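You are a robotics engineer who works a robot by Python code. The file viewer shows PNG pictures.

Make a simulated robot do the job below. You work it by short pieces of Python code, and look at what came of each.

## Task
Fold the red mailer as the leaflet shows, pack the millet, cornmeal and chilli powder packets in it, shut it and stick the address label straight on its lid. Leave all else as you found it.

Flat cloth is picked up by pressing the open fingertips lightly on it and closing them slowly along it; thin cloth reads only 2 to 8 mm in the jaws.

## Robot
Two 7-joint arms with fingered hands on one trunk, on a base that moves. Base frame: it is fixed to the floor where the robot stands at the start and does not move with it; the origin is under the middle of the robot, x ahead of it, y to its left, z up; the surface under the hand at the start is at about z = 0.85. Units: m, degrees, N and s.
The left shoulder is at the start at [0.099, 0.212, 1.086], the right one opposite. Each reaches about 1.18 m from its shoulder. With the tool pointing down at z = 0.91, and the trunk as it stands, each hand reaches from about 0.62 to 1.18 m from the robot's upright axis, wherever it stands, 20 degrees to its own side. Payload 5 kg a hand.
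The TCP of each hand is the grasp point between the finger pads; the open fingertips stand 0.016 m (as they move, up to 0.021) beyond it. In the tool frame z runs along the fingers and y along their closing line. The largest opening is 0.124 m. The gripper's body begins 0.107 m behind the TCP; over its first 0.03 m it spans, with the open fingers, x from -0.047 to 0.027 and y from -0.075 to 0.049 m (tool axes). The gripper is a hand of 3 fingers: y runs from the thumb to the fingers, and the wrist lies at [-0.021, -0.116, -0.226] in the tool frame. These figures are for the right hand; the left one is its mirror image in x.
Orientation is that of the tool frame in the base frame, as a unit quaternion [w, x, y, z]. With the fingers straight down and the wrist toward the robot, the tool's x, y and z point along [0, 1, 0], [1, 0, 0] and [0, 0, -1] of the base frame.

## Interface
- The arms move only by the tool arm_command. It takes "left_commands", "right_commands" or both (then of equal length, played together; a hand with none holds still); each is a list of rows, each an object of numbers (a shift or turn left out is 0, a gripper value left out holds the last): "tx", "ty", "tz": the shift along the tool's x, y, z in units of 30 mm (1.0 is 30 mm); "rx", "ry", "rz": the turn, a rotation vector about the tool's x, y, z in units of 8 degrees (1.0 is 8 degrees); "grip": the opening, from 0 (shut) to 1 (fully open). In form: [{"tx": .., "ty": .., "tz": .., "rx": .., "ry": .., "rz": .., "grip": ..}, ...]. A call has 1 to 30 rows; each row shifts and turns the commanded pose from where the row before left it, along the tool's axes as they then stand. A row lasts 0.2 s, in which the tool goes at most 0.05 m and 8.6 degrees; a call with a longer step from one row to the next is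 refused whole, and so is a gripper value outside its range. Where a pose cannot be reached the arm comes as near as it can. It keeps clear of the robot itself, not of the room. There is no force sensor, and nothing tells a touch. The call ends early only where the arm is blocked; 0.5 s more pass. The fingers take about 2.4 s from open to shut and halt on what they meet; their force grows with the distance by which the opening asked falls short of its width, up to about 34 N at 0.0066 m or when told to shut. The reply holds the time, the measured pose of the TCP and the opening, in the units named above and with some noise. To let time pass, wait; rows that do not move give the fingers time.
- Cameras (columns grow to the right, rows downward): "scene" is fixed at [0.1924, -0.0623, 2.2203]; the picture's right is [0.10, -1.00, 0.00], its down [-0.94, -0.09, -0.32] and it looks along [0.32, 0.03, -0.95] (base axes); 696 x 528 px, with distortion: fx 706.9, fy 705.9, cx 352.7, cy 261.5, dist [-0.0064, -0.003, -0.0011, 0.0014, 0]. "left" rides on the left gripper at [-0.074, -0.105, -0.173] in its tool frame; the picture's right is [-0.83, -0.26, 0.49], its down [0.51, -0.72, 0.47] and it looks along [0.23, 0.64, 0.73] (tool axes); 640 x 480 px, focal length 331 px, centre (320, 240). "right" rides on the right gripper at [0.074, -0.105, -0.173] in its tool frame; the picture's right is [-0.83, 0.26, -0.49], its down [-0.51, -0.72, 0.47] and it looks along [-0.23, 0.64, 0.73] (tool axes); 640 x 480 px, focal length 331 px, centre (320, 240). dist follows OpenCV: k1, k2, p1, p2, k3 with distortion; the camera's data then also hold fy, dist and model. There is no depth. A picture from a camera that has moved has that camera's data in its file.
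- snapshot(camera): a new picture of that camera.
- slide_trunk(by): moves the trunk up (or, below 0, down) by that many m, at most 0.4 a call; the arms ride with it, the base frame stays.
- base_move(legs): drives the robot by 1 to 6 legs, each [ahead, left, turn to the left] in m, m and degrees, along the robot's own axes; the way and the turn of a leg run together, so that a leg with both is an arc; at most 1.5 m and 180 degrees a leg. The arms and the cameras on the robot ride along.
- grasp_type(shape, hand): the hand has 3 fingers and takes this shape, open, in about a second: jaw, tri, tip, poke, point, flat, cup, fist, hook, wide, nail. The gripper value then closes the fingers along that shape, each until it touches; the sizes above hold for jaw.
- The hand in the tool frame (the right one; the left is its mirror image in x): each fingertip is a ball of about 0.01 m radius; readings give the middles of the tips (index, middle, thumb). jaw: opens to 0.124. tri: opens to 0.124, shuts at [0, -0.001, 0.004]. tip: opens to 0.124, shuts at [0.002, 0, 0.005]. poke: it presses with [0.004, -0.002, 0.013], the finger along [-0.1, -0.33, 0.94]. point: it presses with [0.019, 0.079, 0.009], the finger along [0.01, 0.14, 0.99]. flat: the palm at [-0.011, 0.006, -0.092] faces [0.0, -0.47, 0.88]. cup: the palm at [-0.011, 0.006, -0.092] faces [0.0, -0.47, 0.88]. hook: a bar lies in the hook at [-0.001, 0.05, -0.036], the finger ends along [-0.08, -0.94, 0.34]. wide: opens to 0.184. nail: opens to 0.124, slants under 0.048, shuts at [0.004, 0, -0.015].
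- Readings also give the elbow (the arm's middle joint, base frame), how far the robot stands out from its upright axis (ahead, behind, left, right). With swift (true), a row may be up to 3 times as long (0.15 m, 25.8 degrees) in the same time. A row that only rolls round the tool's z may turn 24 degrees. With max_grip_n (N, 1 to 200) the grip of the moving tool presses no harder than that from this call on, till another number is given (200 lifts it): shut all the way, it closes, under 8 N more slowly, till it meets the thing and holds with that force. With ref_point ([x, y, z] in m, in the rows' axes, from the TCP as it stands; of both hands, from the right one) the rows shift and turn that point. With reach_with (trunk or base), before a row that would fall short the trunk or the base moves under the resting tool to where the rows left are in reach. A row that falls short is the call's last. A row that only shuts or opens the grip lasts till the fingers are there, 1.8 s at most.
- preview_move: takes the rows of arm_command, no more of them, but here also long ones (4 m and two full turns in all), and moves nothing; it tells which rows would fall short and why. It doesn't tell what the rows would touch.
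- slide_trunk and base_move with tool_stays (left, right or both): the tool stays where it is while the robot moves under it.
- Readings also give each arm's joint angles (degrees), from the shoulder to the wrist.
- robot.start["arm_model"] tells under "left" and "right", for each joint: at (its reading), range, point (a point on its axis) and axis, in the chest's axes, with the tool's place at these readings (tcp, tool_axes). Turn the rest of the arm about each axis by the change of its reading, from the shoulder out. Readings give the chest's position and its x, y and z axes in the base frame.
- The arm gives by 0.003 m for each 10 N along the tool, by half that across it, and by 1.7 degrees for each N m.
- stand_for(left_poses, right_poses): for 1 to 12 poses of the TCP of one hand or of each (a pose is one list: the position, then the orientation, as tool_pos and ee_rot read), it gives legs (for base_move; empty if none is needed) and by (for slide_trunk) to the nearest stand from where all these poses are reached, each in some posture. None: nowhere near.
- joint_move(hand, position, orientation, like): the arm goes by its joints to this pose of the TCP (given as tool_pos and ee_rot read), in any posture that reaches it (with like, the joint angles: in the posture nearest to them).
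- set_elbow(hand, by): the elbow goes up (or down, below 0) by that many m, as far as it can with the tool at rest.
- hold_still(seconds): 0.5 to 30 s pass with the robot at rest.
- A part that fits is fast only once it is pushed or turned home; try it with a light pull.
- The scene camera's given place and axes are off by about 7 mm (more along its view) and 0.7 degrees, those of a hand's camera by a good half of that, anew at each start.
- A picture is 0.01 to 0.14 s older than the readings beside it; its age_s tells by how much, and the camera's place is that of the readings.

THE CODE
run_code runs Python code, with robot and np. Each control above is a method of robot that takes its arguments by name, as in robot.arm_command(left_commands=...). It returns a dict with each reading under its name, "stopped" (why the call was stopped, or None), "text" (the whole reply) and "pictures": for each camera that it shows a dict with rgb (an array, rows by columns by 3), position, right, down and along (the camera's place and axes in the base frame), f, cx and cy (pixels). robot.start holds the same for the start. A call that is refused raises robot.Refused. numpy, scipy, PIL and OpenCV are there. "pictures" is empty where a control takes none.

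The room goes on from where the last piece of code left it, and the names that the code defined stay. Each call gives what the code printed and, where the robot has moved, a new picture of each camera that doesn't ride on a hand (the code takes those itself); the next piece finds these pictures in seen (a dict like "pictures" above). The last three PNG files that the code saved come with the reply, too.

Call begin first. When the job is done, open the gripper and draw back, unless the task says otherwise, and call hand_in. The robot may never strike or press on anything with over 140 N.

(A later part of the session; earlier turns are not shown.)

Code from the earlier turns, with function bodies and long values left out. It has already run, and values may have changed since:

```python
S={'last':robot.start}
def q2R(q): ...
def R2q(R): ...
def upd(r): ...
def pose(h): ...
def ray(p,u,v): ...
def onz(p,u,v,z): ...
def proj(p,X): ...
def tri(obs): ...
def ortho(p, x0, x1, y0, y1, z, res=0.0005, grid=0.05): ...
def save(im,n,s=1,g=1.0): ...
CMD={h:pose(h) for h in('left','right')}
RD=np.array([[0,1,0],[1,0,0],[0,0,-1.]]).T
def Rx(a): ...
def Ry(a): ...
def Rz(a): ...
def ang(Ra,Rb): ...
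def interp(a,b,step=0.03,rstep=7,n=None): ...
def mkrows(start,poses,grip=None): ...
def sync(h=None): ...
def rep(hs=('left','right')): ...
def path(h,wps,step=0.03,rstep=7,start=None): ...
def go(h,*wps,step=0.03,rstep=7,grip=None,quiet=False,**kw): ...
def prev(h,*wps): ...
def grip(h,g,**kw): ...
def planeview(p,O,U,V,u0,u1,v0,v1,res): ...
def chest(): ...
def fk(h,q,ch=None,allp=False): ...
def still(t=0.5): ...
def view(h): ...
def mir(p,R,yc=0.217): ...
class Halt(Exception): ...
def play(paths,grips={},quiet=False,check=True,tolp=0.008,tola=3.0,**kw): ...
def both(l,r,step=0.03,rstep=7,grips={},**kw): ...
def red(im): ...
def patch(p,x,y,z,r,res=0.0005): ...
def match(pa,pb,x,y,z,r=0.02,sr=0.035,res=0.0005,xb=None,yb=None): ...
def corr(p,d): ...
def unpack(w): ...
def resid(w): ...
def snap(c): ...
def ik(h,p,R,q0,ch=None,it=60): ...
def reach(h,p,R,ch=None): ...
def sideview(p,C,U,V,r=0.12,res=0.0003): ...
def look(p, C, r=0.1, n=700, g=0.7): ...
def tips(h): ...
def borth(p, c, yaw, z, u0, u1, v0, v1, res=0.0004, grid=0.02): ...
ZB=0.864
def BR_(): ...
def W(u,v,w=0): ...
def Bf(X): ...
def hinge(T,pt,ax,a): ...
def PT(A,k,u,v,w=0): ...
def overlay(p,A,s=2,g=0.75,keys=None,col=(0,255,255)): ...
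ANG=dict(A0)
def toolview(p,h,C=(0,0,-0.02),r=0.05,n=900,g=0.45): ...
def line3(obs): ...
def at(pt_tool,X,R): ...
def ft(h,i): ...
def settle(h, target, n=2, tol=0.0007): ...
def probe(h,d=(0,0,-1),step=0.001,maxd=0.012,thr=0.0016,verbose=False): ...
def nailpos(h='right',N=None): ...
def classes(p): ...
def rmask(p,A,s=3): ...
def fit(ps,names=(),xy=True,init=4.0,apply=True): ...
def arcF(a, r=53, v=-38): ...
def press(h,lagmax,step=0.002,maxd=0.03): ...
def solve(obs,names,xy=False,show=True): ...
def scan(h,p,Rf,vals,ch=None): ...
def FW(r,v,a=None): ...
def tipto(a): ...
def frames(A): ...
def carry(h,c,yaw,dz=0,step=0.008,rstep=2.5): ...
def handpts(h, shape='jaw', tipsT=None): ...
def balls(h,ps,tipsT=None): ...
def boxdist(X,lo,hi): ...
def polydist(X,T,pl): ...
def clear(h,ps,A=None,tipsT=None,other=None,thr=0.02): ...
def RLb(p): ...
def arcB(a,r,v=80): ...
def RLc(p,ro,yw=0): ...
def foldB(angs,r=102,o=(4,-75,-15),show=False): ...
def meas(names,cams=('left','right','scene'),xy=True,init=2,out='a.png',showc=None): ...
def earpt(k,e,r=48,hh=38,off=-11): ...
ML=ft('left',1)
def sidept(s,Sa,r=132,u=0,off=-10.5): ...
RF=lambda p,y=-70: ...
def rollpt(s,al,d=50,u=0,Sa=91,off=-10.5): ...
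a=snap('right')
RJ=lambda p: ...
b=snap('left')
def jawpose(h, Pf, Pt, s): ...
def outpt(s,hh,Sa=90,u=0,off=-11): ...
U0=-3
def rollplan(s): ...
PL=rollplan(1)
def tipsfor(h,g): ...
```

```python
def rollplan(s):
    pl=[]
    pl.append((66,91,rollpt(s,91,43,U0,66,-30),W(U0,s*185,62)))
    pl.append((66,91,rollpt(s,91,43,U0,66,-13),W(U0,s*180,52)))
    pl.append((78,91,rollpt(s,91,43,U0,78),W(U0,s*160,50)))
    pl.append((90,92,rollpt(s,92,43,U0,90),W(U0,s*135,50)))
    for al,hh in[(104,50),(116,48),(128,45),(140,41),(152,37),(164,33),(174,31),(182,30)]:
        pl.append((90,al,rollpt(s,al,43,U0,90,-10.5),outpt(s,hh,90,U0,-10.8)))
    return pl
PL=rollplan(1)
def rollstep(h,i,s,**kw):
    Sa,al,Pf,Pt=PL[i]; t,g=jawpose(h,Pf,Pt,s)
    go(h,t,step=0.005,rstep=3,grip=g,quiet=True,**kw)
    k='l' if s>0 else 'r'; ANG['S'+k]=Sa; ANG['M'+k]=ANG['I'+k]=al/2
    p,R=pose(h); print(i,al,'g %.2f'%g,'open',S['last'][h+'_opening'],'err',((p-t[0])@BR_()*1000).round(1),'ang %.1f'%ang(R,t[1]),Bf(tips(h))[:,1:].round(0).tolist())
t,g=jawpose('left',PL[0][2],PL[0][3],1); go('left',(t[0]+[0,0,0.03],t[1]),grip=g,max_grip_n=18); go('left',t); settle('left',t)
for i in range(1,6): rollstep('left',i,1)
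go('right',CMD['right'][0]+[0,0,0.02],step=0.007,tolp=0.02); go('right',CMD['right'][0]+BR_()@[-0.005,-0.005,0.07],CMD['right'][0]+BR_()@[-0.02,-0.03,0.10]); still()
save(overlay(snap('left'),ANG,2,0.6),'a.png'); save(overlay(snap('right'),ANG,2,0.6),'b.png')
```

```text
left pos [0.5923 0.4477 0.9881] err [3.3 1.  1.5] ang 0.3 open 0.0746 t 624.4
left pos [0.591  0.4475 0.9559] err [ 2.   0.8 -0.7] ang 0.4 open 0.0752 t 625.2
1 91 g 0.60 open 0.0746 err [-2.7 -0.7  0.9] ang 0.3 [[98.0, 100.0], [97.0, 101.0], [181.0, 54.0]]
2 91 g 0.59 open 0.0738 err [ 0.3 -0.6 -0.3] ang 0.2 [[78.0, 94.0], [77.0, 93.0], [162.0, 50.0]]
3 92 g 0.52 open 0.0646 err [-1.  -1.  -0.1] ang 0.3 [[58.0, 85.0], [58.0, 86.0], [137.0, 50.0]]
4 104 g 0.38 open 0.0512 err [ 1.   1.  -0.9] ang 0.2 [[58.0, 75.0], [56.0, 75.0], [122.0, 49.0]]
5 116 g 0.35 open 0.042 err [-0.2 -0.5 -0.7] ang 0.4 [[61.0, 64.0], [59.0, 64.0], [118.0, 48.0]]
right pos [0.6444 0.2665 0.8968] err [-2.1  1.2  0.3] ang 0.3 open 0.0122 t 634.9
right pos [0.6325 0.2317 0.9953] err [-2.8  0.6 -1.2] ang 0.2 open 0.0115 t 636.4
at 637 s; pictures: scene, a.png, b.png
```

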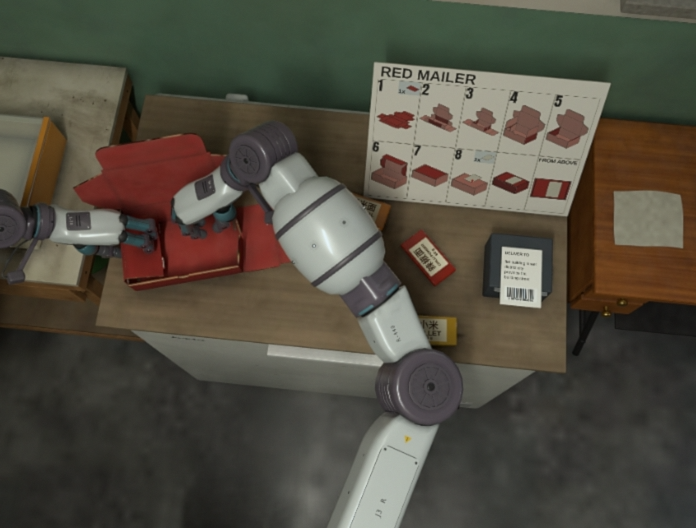

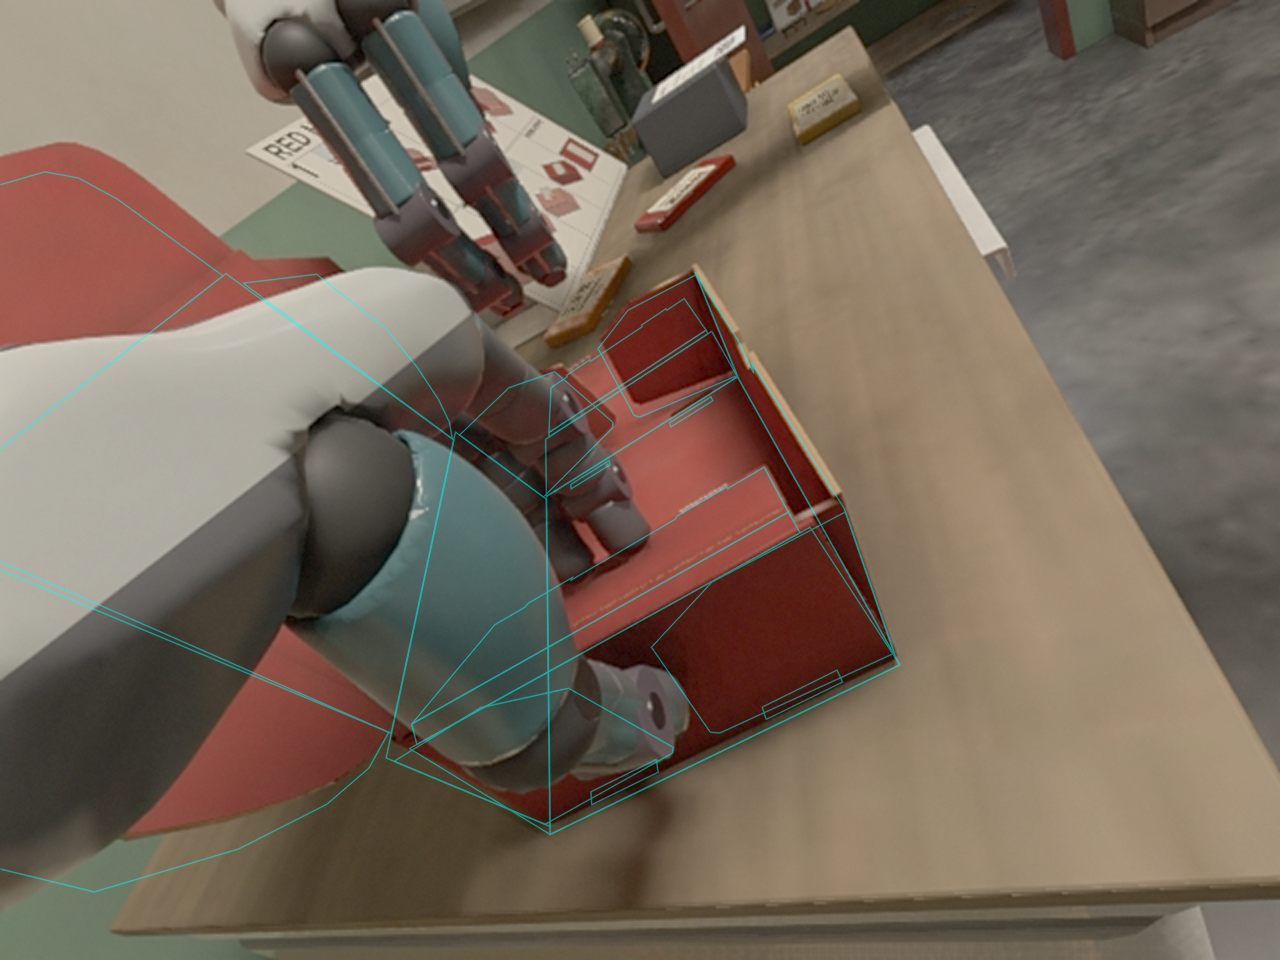

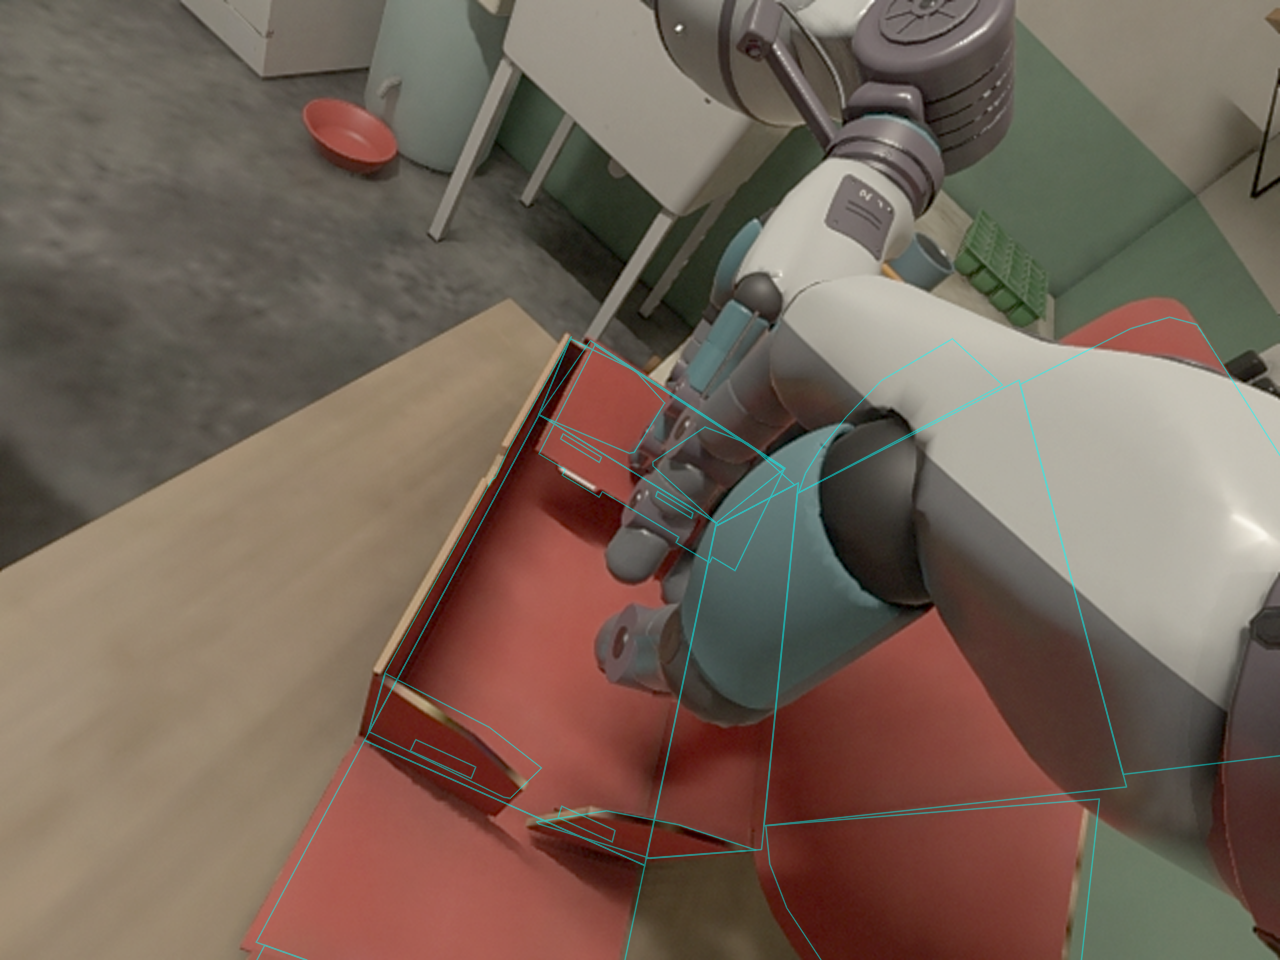

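```python
go('right',(W(-40,-110,150),BR_()@Rz(60)@Ry(5)@RD))
for i in range(6,12): rollstep('left',i,1)
still(); print(S['last']['left_opening'])
save(overlay(snap('left'),ANG,2,0.6),'a.png'); a=snap('right'); save(a,'b.png',2,0.6)
```

```text
right pos [0.6238 0.1897 1.0131] err [-0.6  1.1 -0.9] ang 0.2 open 0.0115 t 638.3
6 128 g 0.32 open 0.0378 err [ 1.  -0.2 -1.6] ang 0.4 [[64.0, 54.0], [62.0, 55.0], [117.0, 46.0]]
7 140 g 0.28 open 0.0321 err [0.  0.1 0.8] ang 0.4 [[69.0, 47.0], [67.0, 48.0], [118.0, 44.0]]
8 152 g 0.23 open 0.0271 err [-1.   1.3  1.3] ang 0.4 [[77.0, 42.0], [75.0, 42.0], [116.0, 41.0]]
9 164 g 0.17 open 0.0238 err [-0.9 -0.8  4.6] ang 0.1 [[79.0, 39.0], [77.0, 39.0], [115.0, 40.0]]
time: 642.8
left_tool_pos: [0.6018, 0.3984, 0.9061]
left_ee_rot: [-0.009, 0.991, 0.134, -0.001]
left_opening: 0.0243
left_shape: jaw
left_fingertips: [[-0.008, 0.0182, 0.0045], [0.0163, 0.0193, 0.0036], [-0.0001, -0.0173, 0.0019]]
left_joint angles: [113.9, 49.4, -65.6, 92.5, 102.0, -74.8, -33.6]
left_elbow: [0.245, 0.7676, 1.0226]
right_tool_pos: [0.6238, 0.1877, 1.0149]
right_ee_rot: [-0.003, 0.126, 0.991, -0.044]
right_opening: 0.0115
right_shape: jaw
right_fingertips: [[0.0077, 0.0139, 0.0059], [-0.0161, 0.0154, 0.0054], [0.0003, -0.0165, 0.0032]]
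right_joint angles: [133.3, 31.8, -80.1, 83.1, 106.9, -74.8, -24.1]
right_elbow: [0.3276, -0.222, 1.1371]
left joints allow a turn about the tool's z of: [140.0, -160.0]
trunk travel left (down, up): [-0.27, 0.294]
robot x, y, heading: [-0.1908, 0.2145, -0.8]
stands out: [0.872, 0.299, 0.645, 0.523]
chest position: [-0.1066, 0.2144, 1.094]
chest axes: [[0.8055, -0.0076, -0.5926], [0.0103, 0.9999, 0.0012], [0.5925, -0.0071, 0.8055]]
left pos [0.6018 0.3984 0.9061] err [ 0.4 -3.9  7. ] ang 0.5 open 0.0243 t 642.8
Traceback (most recent call last):
  File "code77", line 3, in <module>
    for i in range(6,12): rollstep('left',i,1)
                          ~~~~~~~~^^^^^^^^^^^^
  File "code76", line 14, in rollstep
    go(h,t,step=0.005,rstep=3,grip=g,quiet=True,**kw)
    ~~^^^^^^^^^^^^^^^^^^^^^^^^^^^^^^^^^^^^^^^^^^^^^^^
  File "code3", line 53, in go
    return play({h:path(h,wps,step,rstep)},{h:grip} if grip is not None else {},quiet=quiet,**kw)
  File "code11", line 23, in play
    raise Halt('off')
Halt: off
at 643 s; pictures: scene
```

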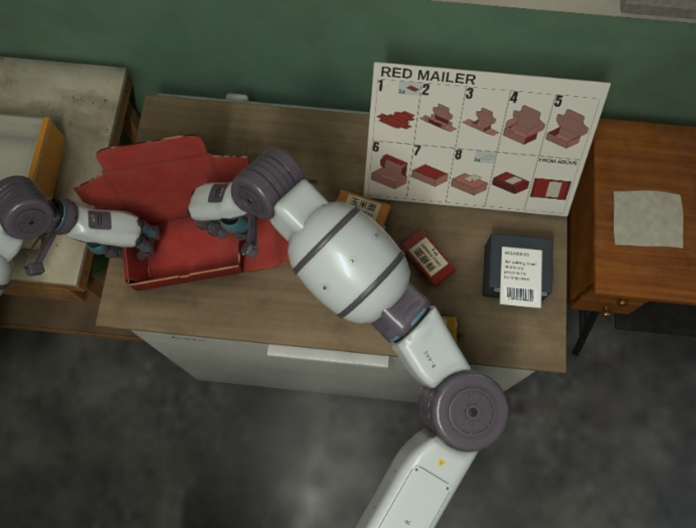

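```python
t,g=jawpose('left',PL[10][2],PL[10][3],1); CMD['left']=t
a0=snap('right')
go('left',t[0]+[0,0,0.007],step=0.003,tolp=0.02); still(); print(S['last']['left_opening'],Bf(tips('left')).round(1))
a=snap('right'); ANG['Ml']=80;ANG['Il']=80
save(np.hstack([look(a0,W(0,90,35),0.09,700,0.55),look(a,W(0,90,35),0.09,700,0.55)]),'a.png'); save(overlay(snap('left'),ANG,2,0.6),'b.png')
```

```text
left pos [0.6006 0.4016 0.9058] err [-0.8 -0.7 -0.3] ang 0.3 open 0.024 t 643.6
0.024 [[-14.   83.4  36.8]
 [ 10.3  82.2  37.6]
 [ -6.3 119.8  39.6]]
at 644 s; pictures: scene, a.png, b.png
```

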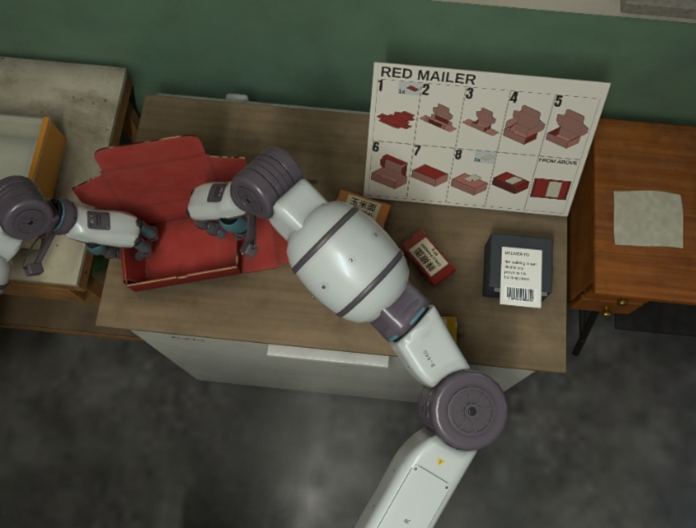

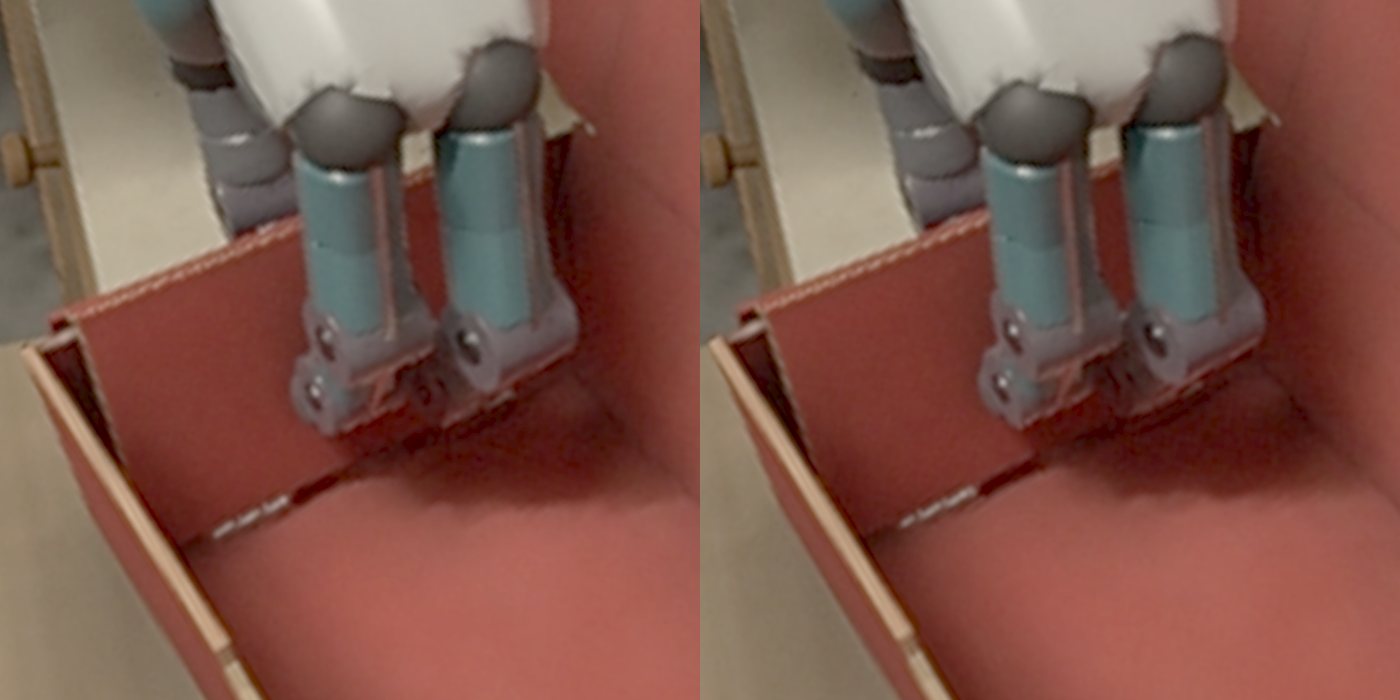

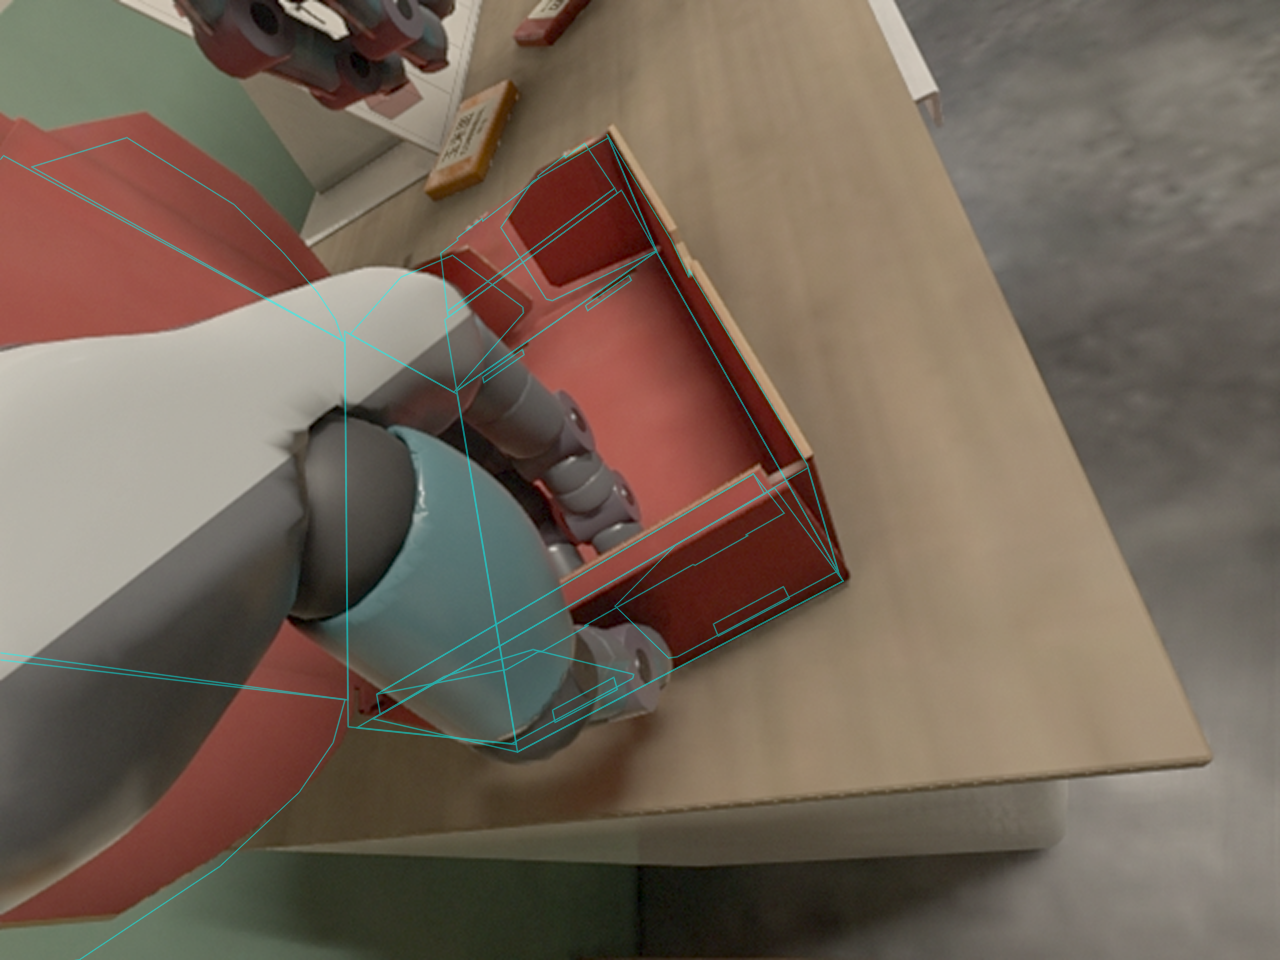

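```python
grip('left',0.0,max_grip_n=30); still(); rep(['left']); print(Bf(tips('left')).round(1))
a=snap('right'); save(look(a,W(0,90,35),0.09,900,0.55),'a.png')
```

```text
left opening 0.0187 [[-0.0086, 0.0163, 0.0041], [0.0151, 0.0173, 0.0031], [0.0007, -0.0158, 0.0021]]
left pos [0.6001 0.4018 0.906 ] err [-1.3 -0.5 -0.1] ang 0.2 open 0.0187 t 645.4
[[-15.   85.8  37.5]
 [  8.7  84.7  38.4]
 [ -5.6 118.8  39.9]]
at 645 s; pictures: scene, a.png
```

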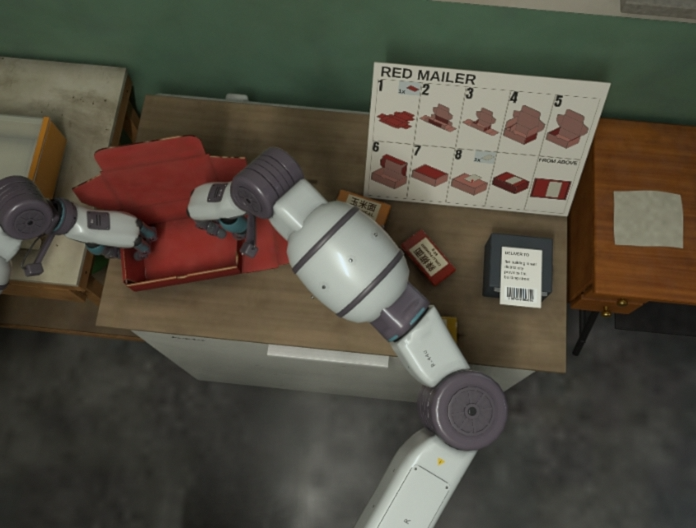

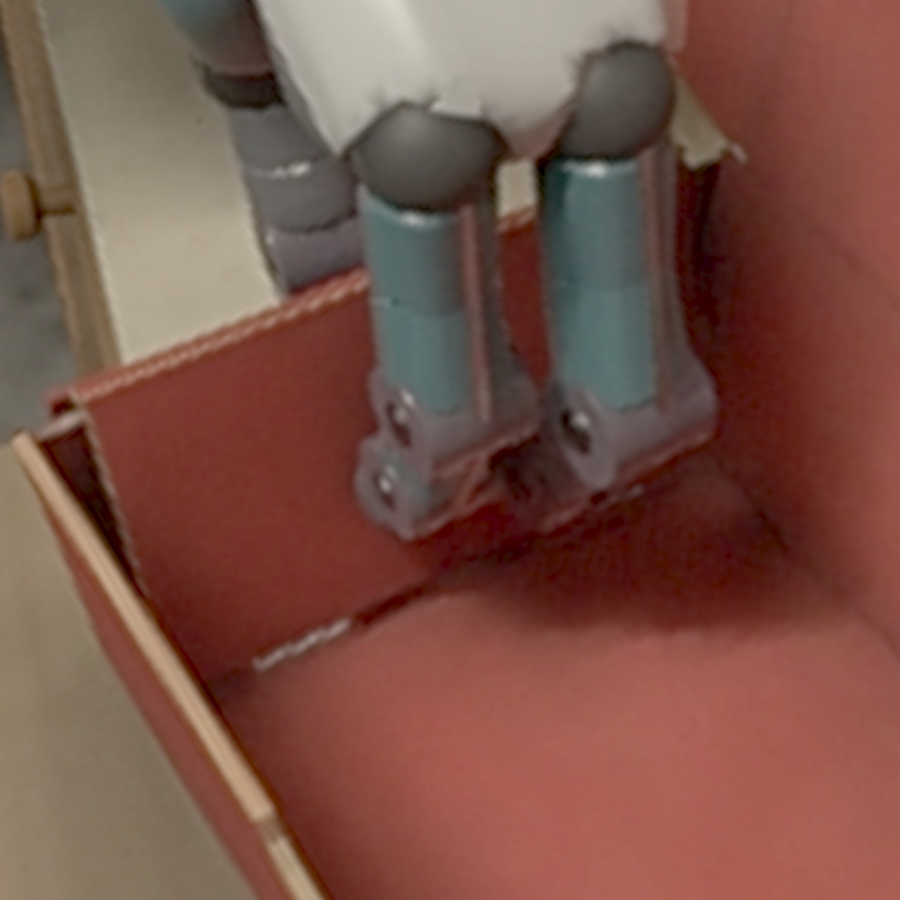

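```python
def pixlook(p,C,r,n,px,py):
    C=np.array(C,float); d=C-p['position']; d/=np.linalg.norm(d); U=np.cross(d,[0,0,1.]); U/=np.linalg.norm(U); V=np.cross(U,d)
    return proj(p,C+U*(-r+2*r*px/n)+V*(r-2*r*py/n))[0]
for px in[(256,665),(352,625)]:
    print(Bf(onz(a,*pixlook(a,W(0,90,35),0.09,900,*px),ZB+0.002)))
def rotabout(h,X,Rw):
    p,R=CMD[h]; return (X+Rw@(p-X),Rw@R)
X=tips('left')[2]+BR_()@[0,-0.009,0]
for k in range(3):
    go('left',rotabout('left',X,BR_()@Rx(-4)@BR_().T),rstep=2,quiet=True); still()
    print(S['last']['left_opening'],Bf(tips('left'))[:,1:].round(1).tolist()); rep(['left'])
a=snap('right'); save(look(a,W(0,90,35),0.09,900,0.55),'a.png')
```

```text
[-48.4252  86.459    2.    ]
[-26.7875  85.143    2.    ]
0.0175 [[85.5, 38.5], [84.9, 39.3], [118.7, 38.9]]
left pos [0.6001 0.4018 0.906 ] err [-1.2 -0.6 -0.6] ang 0.5 open 0.0175 t 646.6
0.0178 [[84.5, 40.0], [84.4, 40.4], [116.9, 38.4]]
left pos [0.6002 0.4018 0.9062] err [-1.1 -0.8 -0.9] ang 0.8 open 0.0178 t 648.7
0.0174 [[84.7, 42.5], [84.5, 43.3], [116.5, 38.6]]
left pos [0.6001 0.4014 0.9075] err [-1.1 -1.5 -0.1] ang 0.5 open 0.0174 t 649.9
at 650 s; pictures: scene, a.png
```

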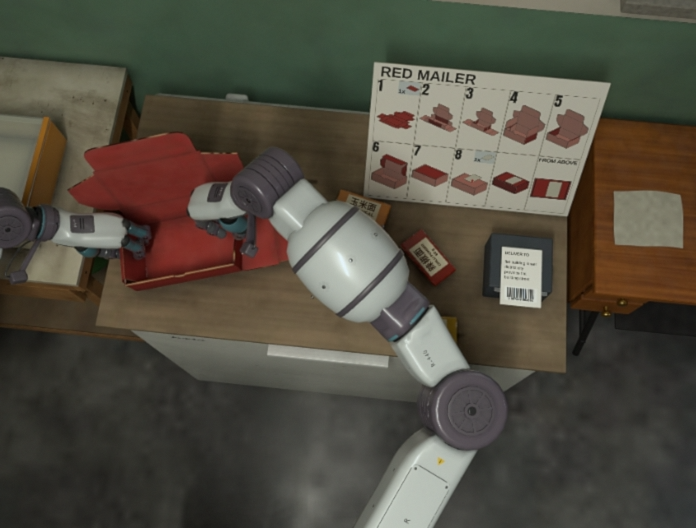

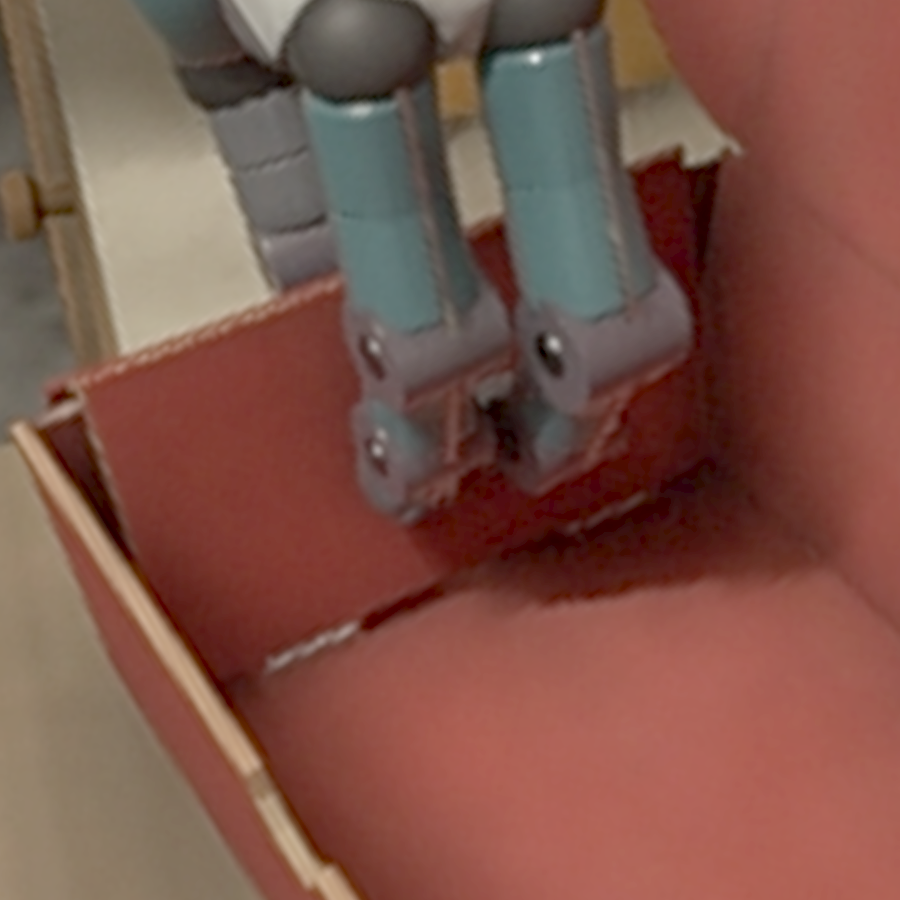

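```python
for k in range(2): go('left',rotabout('left',X,BR_()@Rx(5)@BR_().T),rstep=2,quiet=True)
grip('left',0.2); still(); print(Bf(tips('left')).round(1))
a=snap('right'); save(look(a,W(0,90,35),0.09,900,0.55),'a.png')
RW=BR_()@Ry(3)@Rx(68)@RD
go('right',(W(-20,-210,150),BR_()@Rz(30)@Rx(35)@RD),(W(0,-230,130),RW))
upd(robot.grasp_type(shape='wide',hand='right')); still(); sync('right'); print(S['last']['right_fingertips'],S['last']['right_opening'])
PP=meas(['B'],cams=('right','scene'),out='b.png',init=1)
```

```text
left opening 0.0275 [[-0.0073, 0.0194, 0.0039], [0.015, 0.0198, 0.0035], [0.0011, -0.0204, 0.0021]]
[[-14.   81.5  38.6]
 [  8.2  80.3  38.2]
 [ -8.  115.8  39.9]]
right pos [0.6941 0.0827 0.9957] err [-1.  -0.9  1.7] ang 0.2 open 0.0115 t 656.9
[[0.0091, 0.1011, -0.0194], [-0.0161, 0.1016, -0.0184], [0.0003, -0.1024, -0.0197]] 0.1841
box [0.628  0.3062] yaw 14.62 {'B': 82.5}
at 658 s; pictures: scene, a.png, b.png
```

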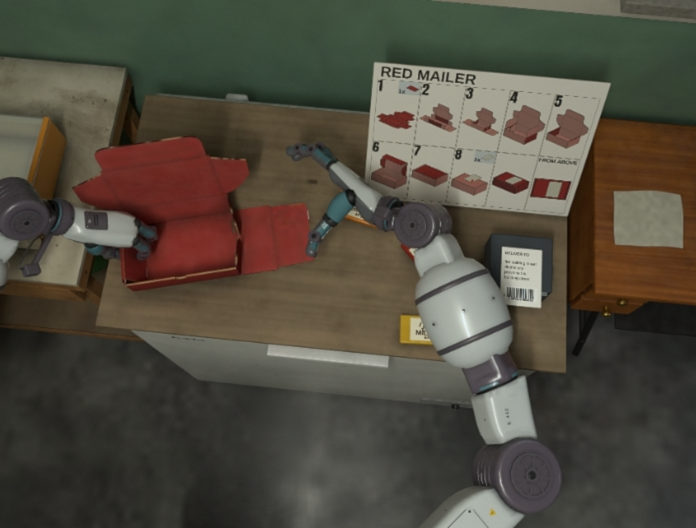

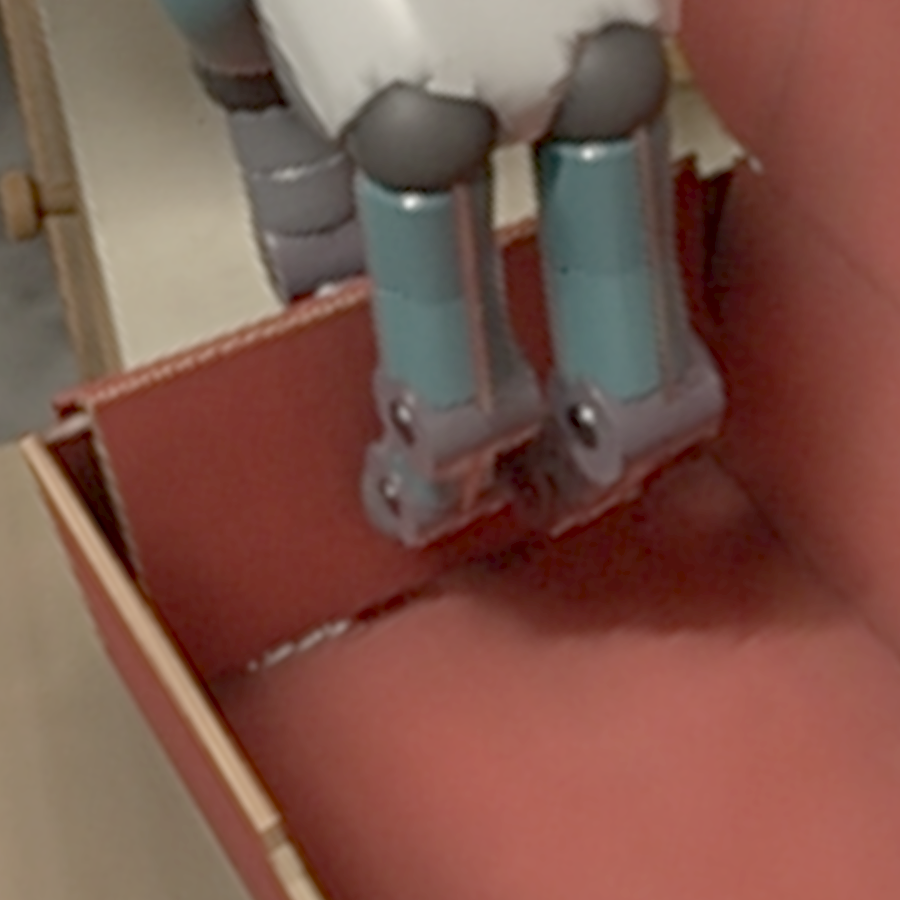

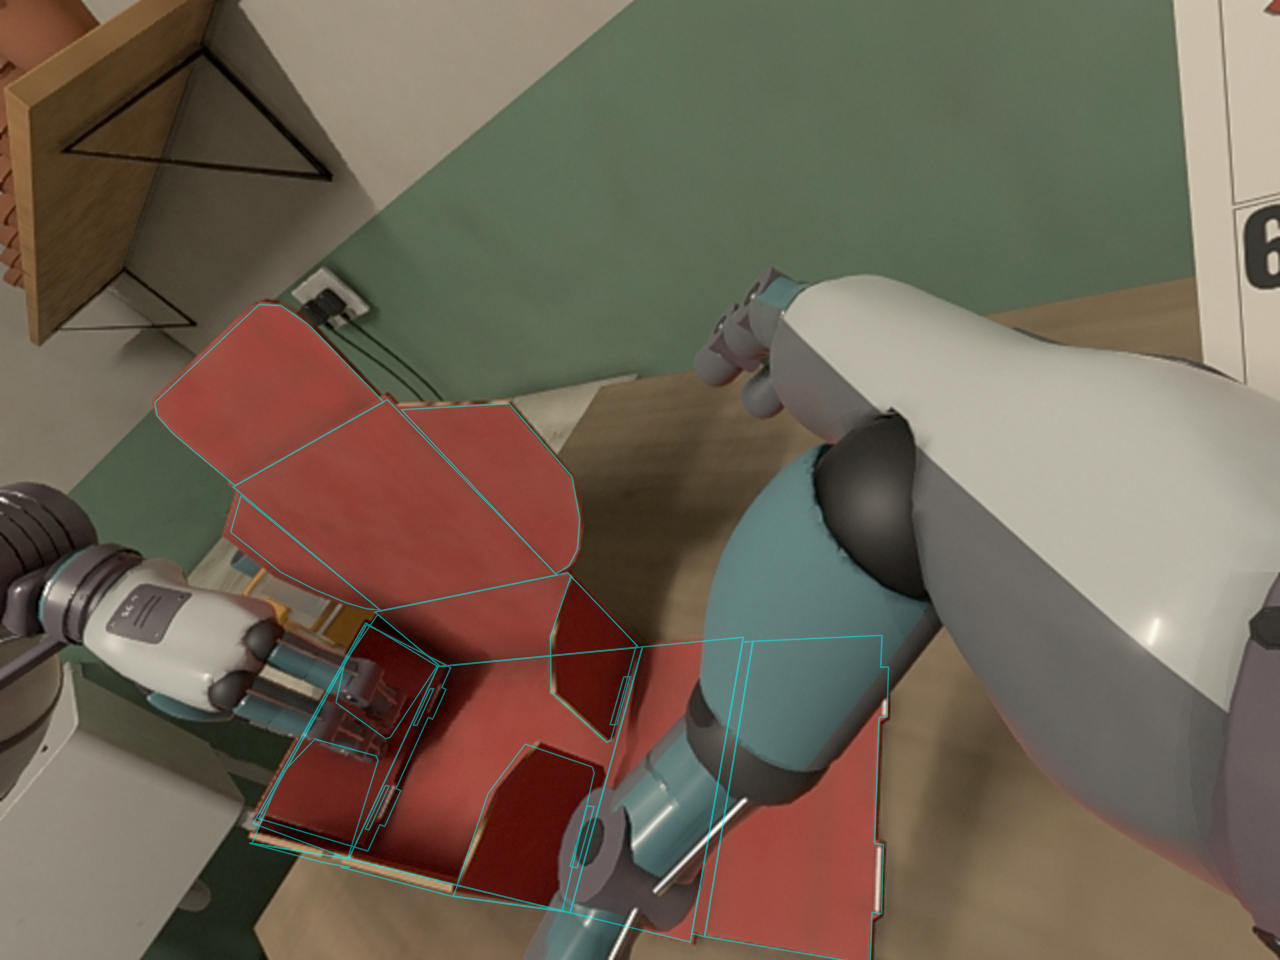

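```python
WP=np.array([-0.002,0,-0.008]); t=at(WP,W(0,-89,44),RW)
print(clear('right',t,thr=0.02))
go('right',at(WP,W(0,-170,62),RW)); settle('right',CMD['right']); go('right',t,step=0.008); still()
print(Bf(tips('right')).round())
for g in (0.92,0.86,0.81):
    grip('right',g,max_grip_n=6); print(Bf(tips('right')).round(1).tolist())
ANG['B']=88;ANG['F']=88
PP=meas(['B'],cams=('right','scene'),out='b.png',init=1,xy=False)
```

```text
FEr:9(thumb2) F:9(thumb2) Dr:10(index1) BEr:11(index2) B:11(index2) L:15(index2)
right pos [0.6682 0.1482 0.923 ] err [-0.5 -1.4 -1.9] ang 0.2 open 0.1837 t 659.6
right pos [0.648  0.2281 0.9093] err [-0.2  0.1  2.4] ang 0.6 open 0.1839 t 664.5
[[ 102.  -92.   55.]
 [ 101. -102.   32.]
 [-103. -103.   58.]]
right opening 0.17 [[0.0076, 0.0901, -0.0099], [-0.0154, 0.0929, -0.0103], [0.0004, -0.0949, -0.015]]
[[89.2, -84.3, 51.9], [91.1, -93.2, 30.6], [-95.5, -97.5, 57.0]]
right opening 0.1701 [[0.0077, 0.0884, -0.008], [-0.0156, 0.0922, -0.0102], [-0.0004, -0.0939, -0.013]]
[[87.3, -82.8, 51.3], [90.3, -93.4, 30.3], [-94.7, -95.9, 55.6]]
right opening 0.1701 [[0.0077, 0.0884, -0.008], [-0.0156, 0.0922, -0.0102], [-0.0004, -0.0939, -0.013]]
[[87.3, -82.8, 51.3], [90.3, -93.4, 30.3], [-94.7, -95.9, 55.6]]
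box [0.628  0.3062] yaw 14.62 {'B': 83.0}
at 667 s; pictures: scene, b.png
```

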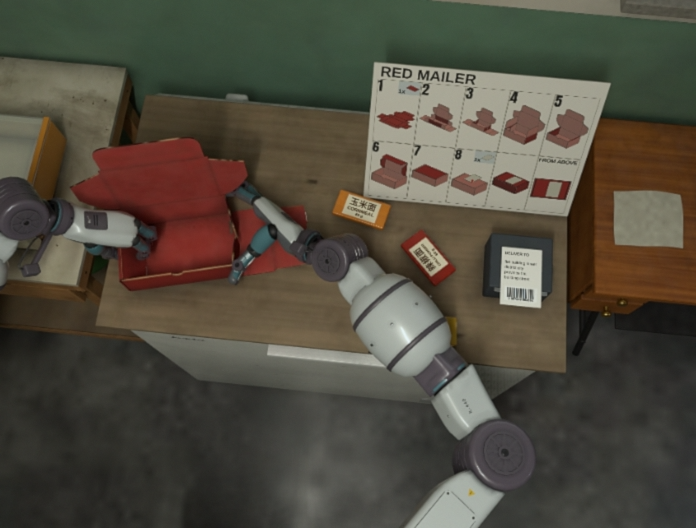

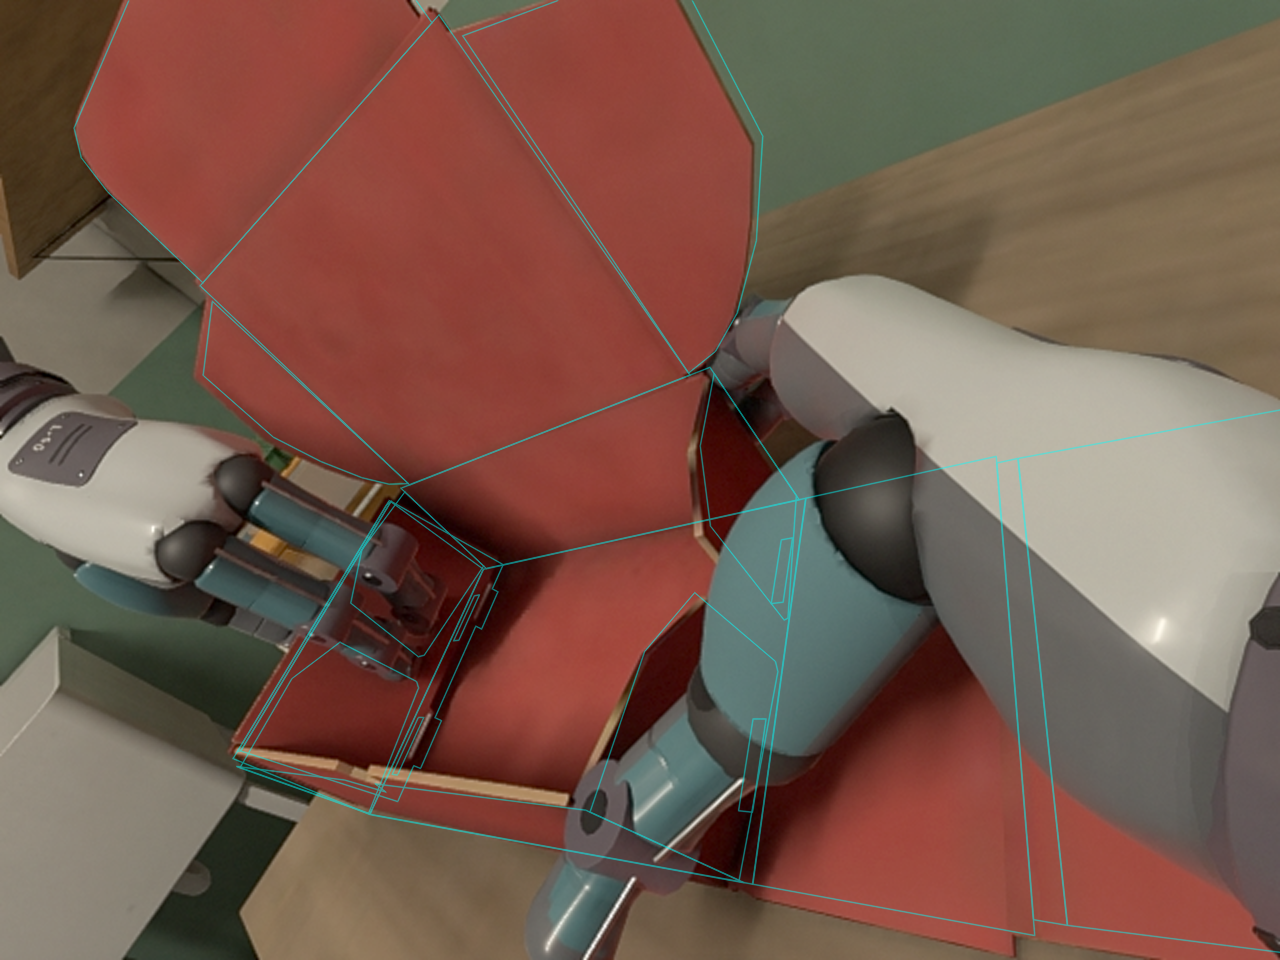

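```python
go('right',CMD['right'][0]+BR_()@[-0.005,0,0],step=0.002); still(1); print(S['last']['right_opening'],Bf(tips('right')).round(1).tolist())
ANG['F']=91
PP=meas(['B'],cams=('right','scene','left'),out=None,init=1)
save(overlay(PP['right'],ANG,2,0.6),'a.png'); save(overlay(PP['left'],ANG,2,0.6),'b.png')
```

```text
right pos [0.6426 0.2267 0.9089] err [-0.8 -0.   2. ] ang 0.8 open 0.1697 t 668.3
0.1681 [[83.6, -84.3, 50.7], [85.8, -92.5, 28.4], [-96.8, -93.4, 53.5]]
box [0.6248 0.304 ] yaw 12.97 {'B': 83.8}
at 669 s; pictures: scene, a.png, b.png
```

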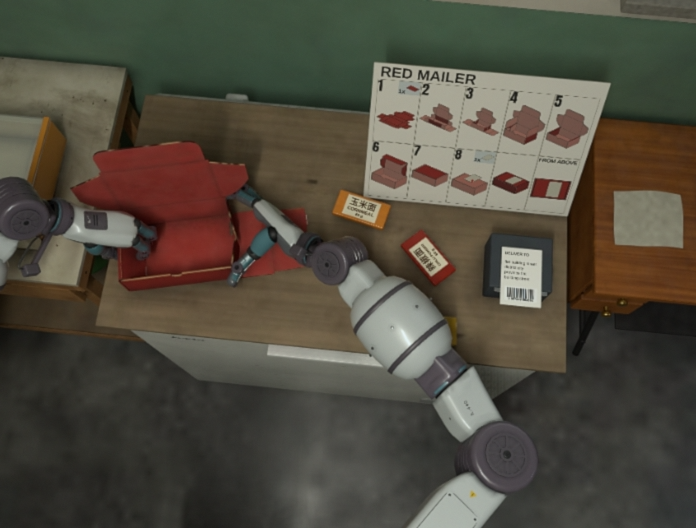

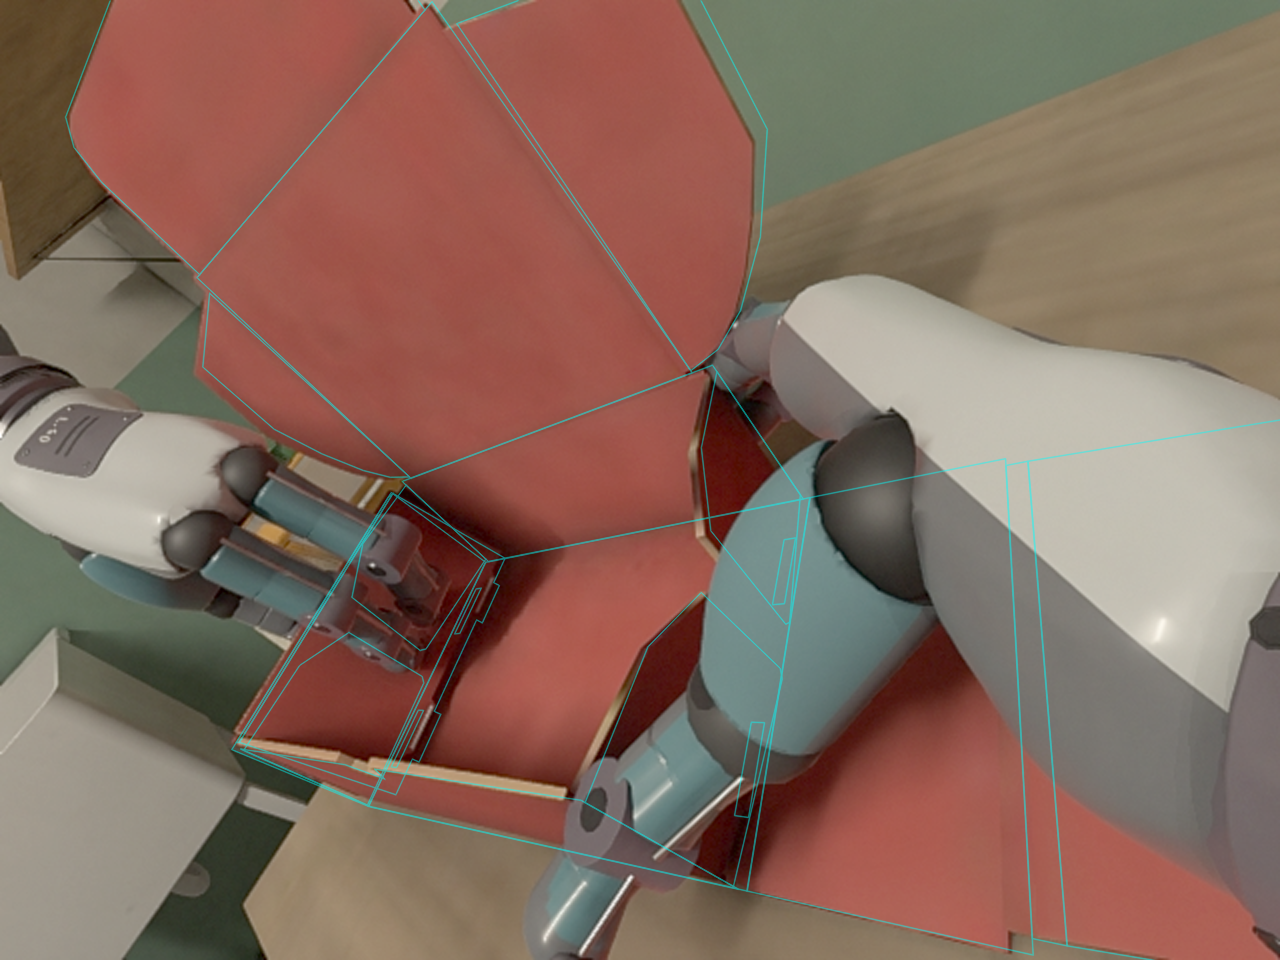

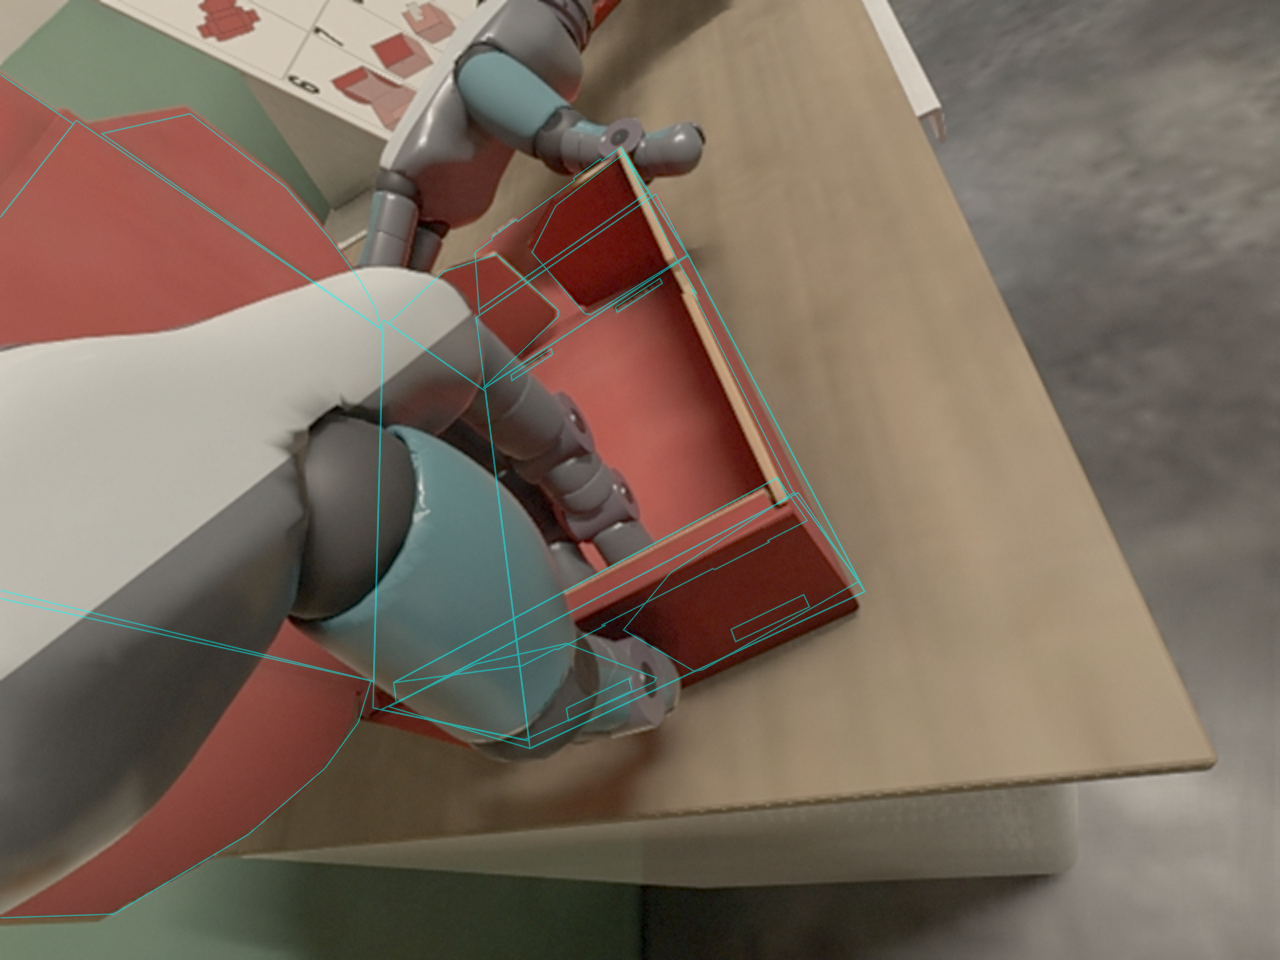

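```python
save(np.hstack([look(PP['right'],W(55,100,45),0.06,700,0.45),look(PP['left'],W(70,105,55),0.05,700,0.45)]),'a.png')
save(PP['scene']['rgb'][160:300,90:270],'b.png',7,0.6); rep()
```

```text
left pos [0.5991 0.4021 0.9074] err [-2.2 -0.2  1. ] ang 0.6 open 0.0198 t 669.3
right pos [0.6428 0.2268 0.9089] err [-0.6  0.1  2. ] ang 0.6 open 0.1681 t 669.3
at 669 s; pictures: a.png, b.png
```

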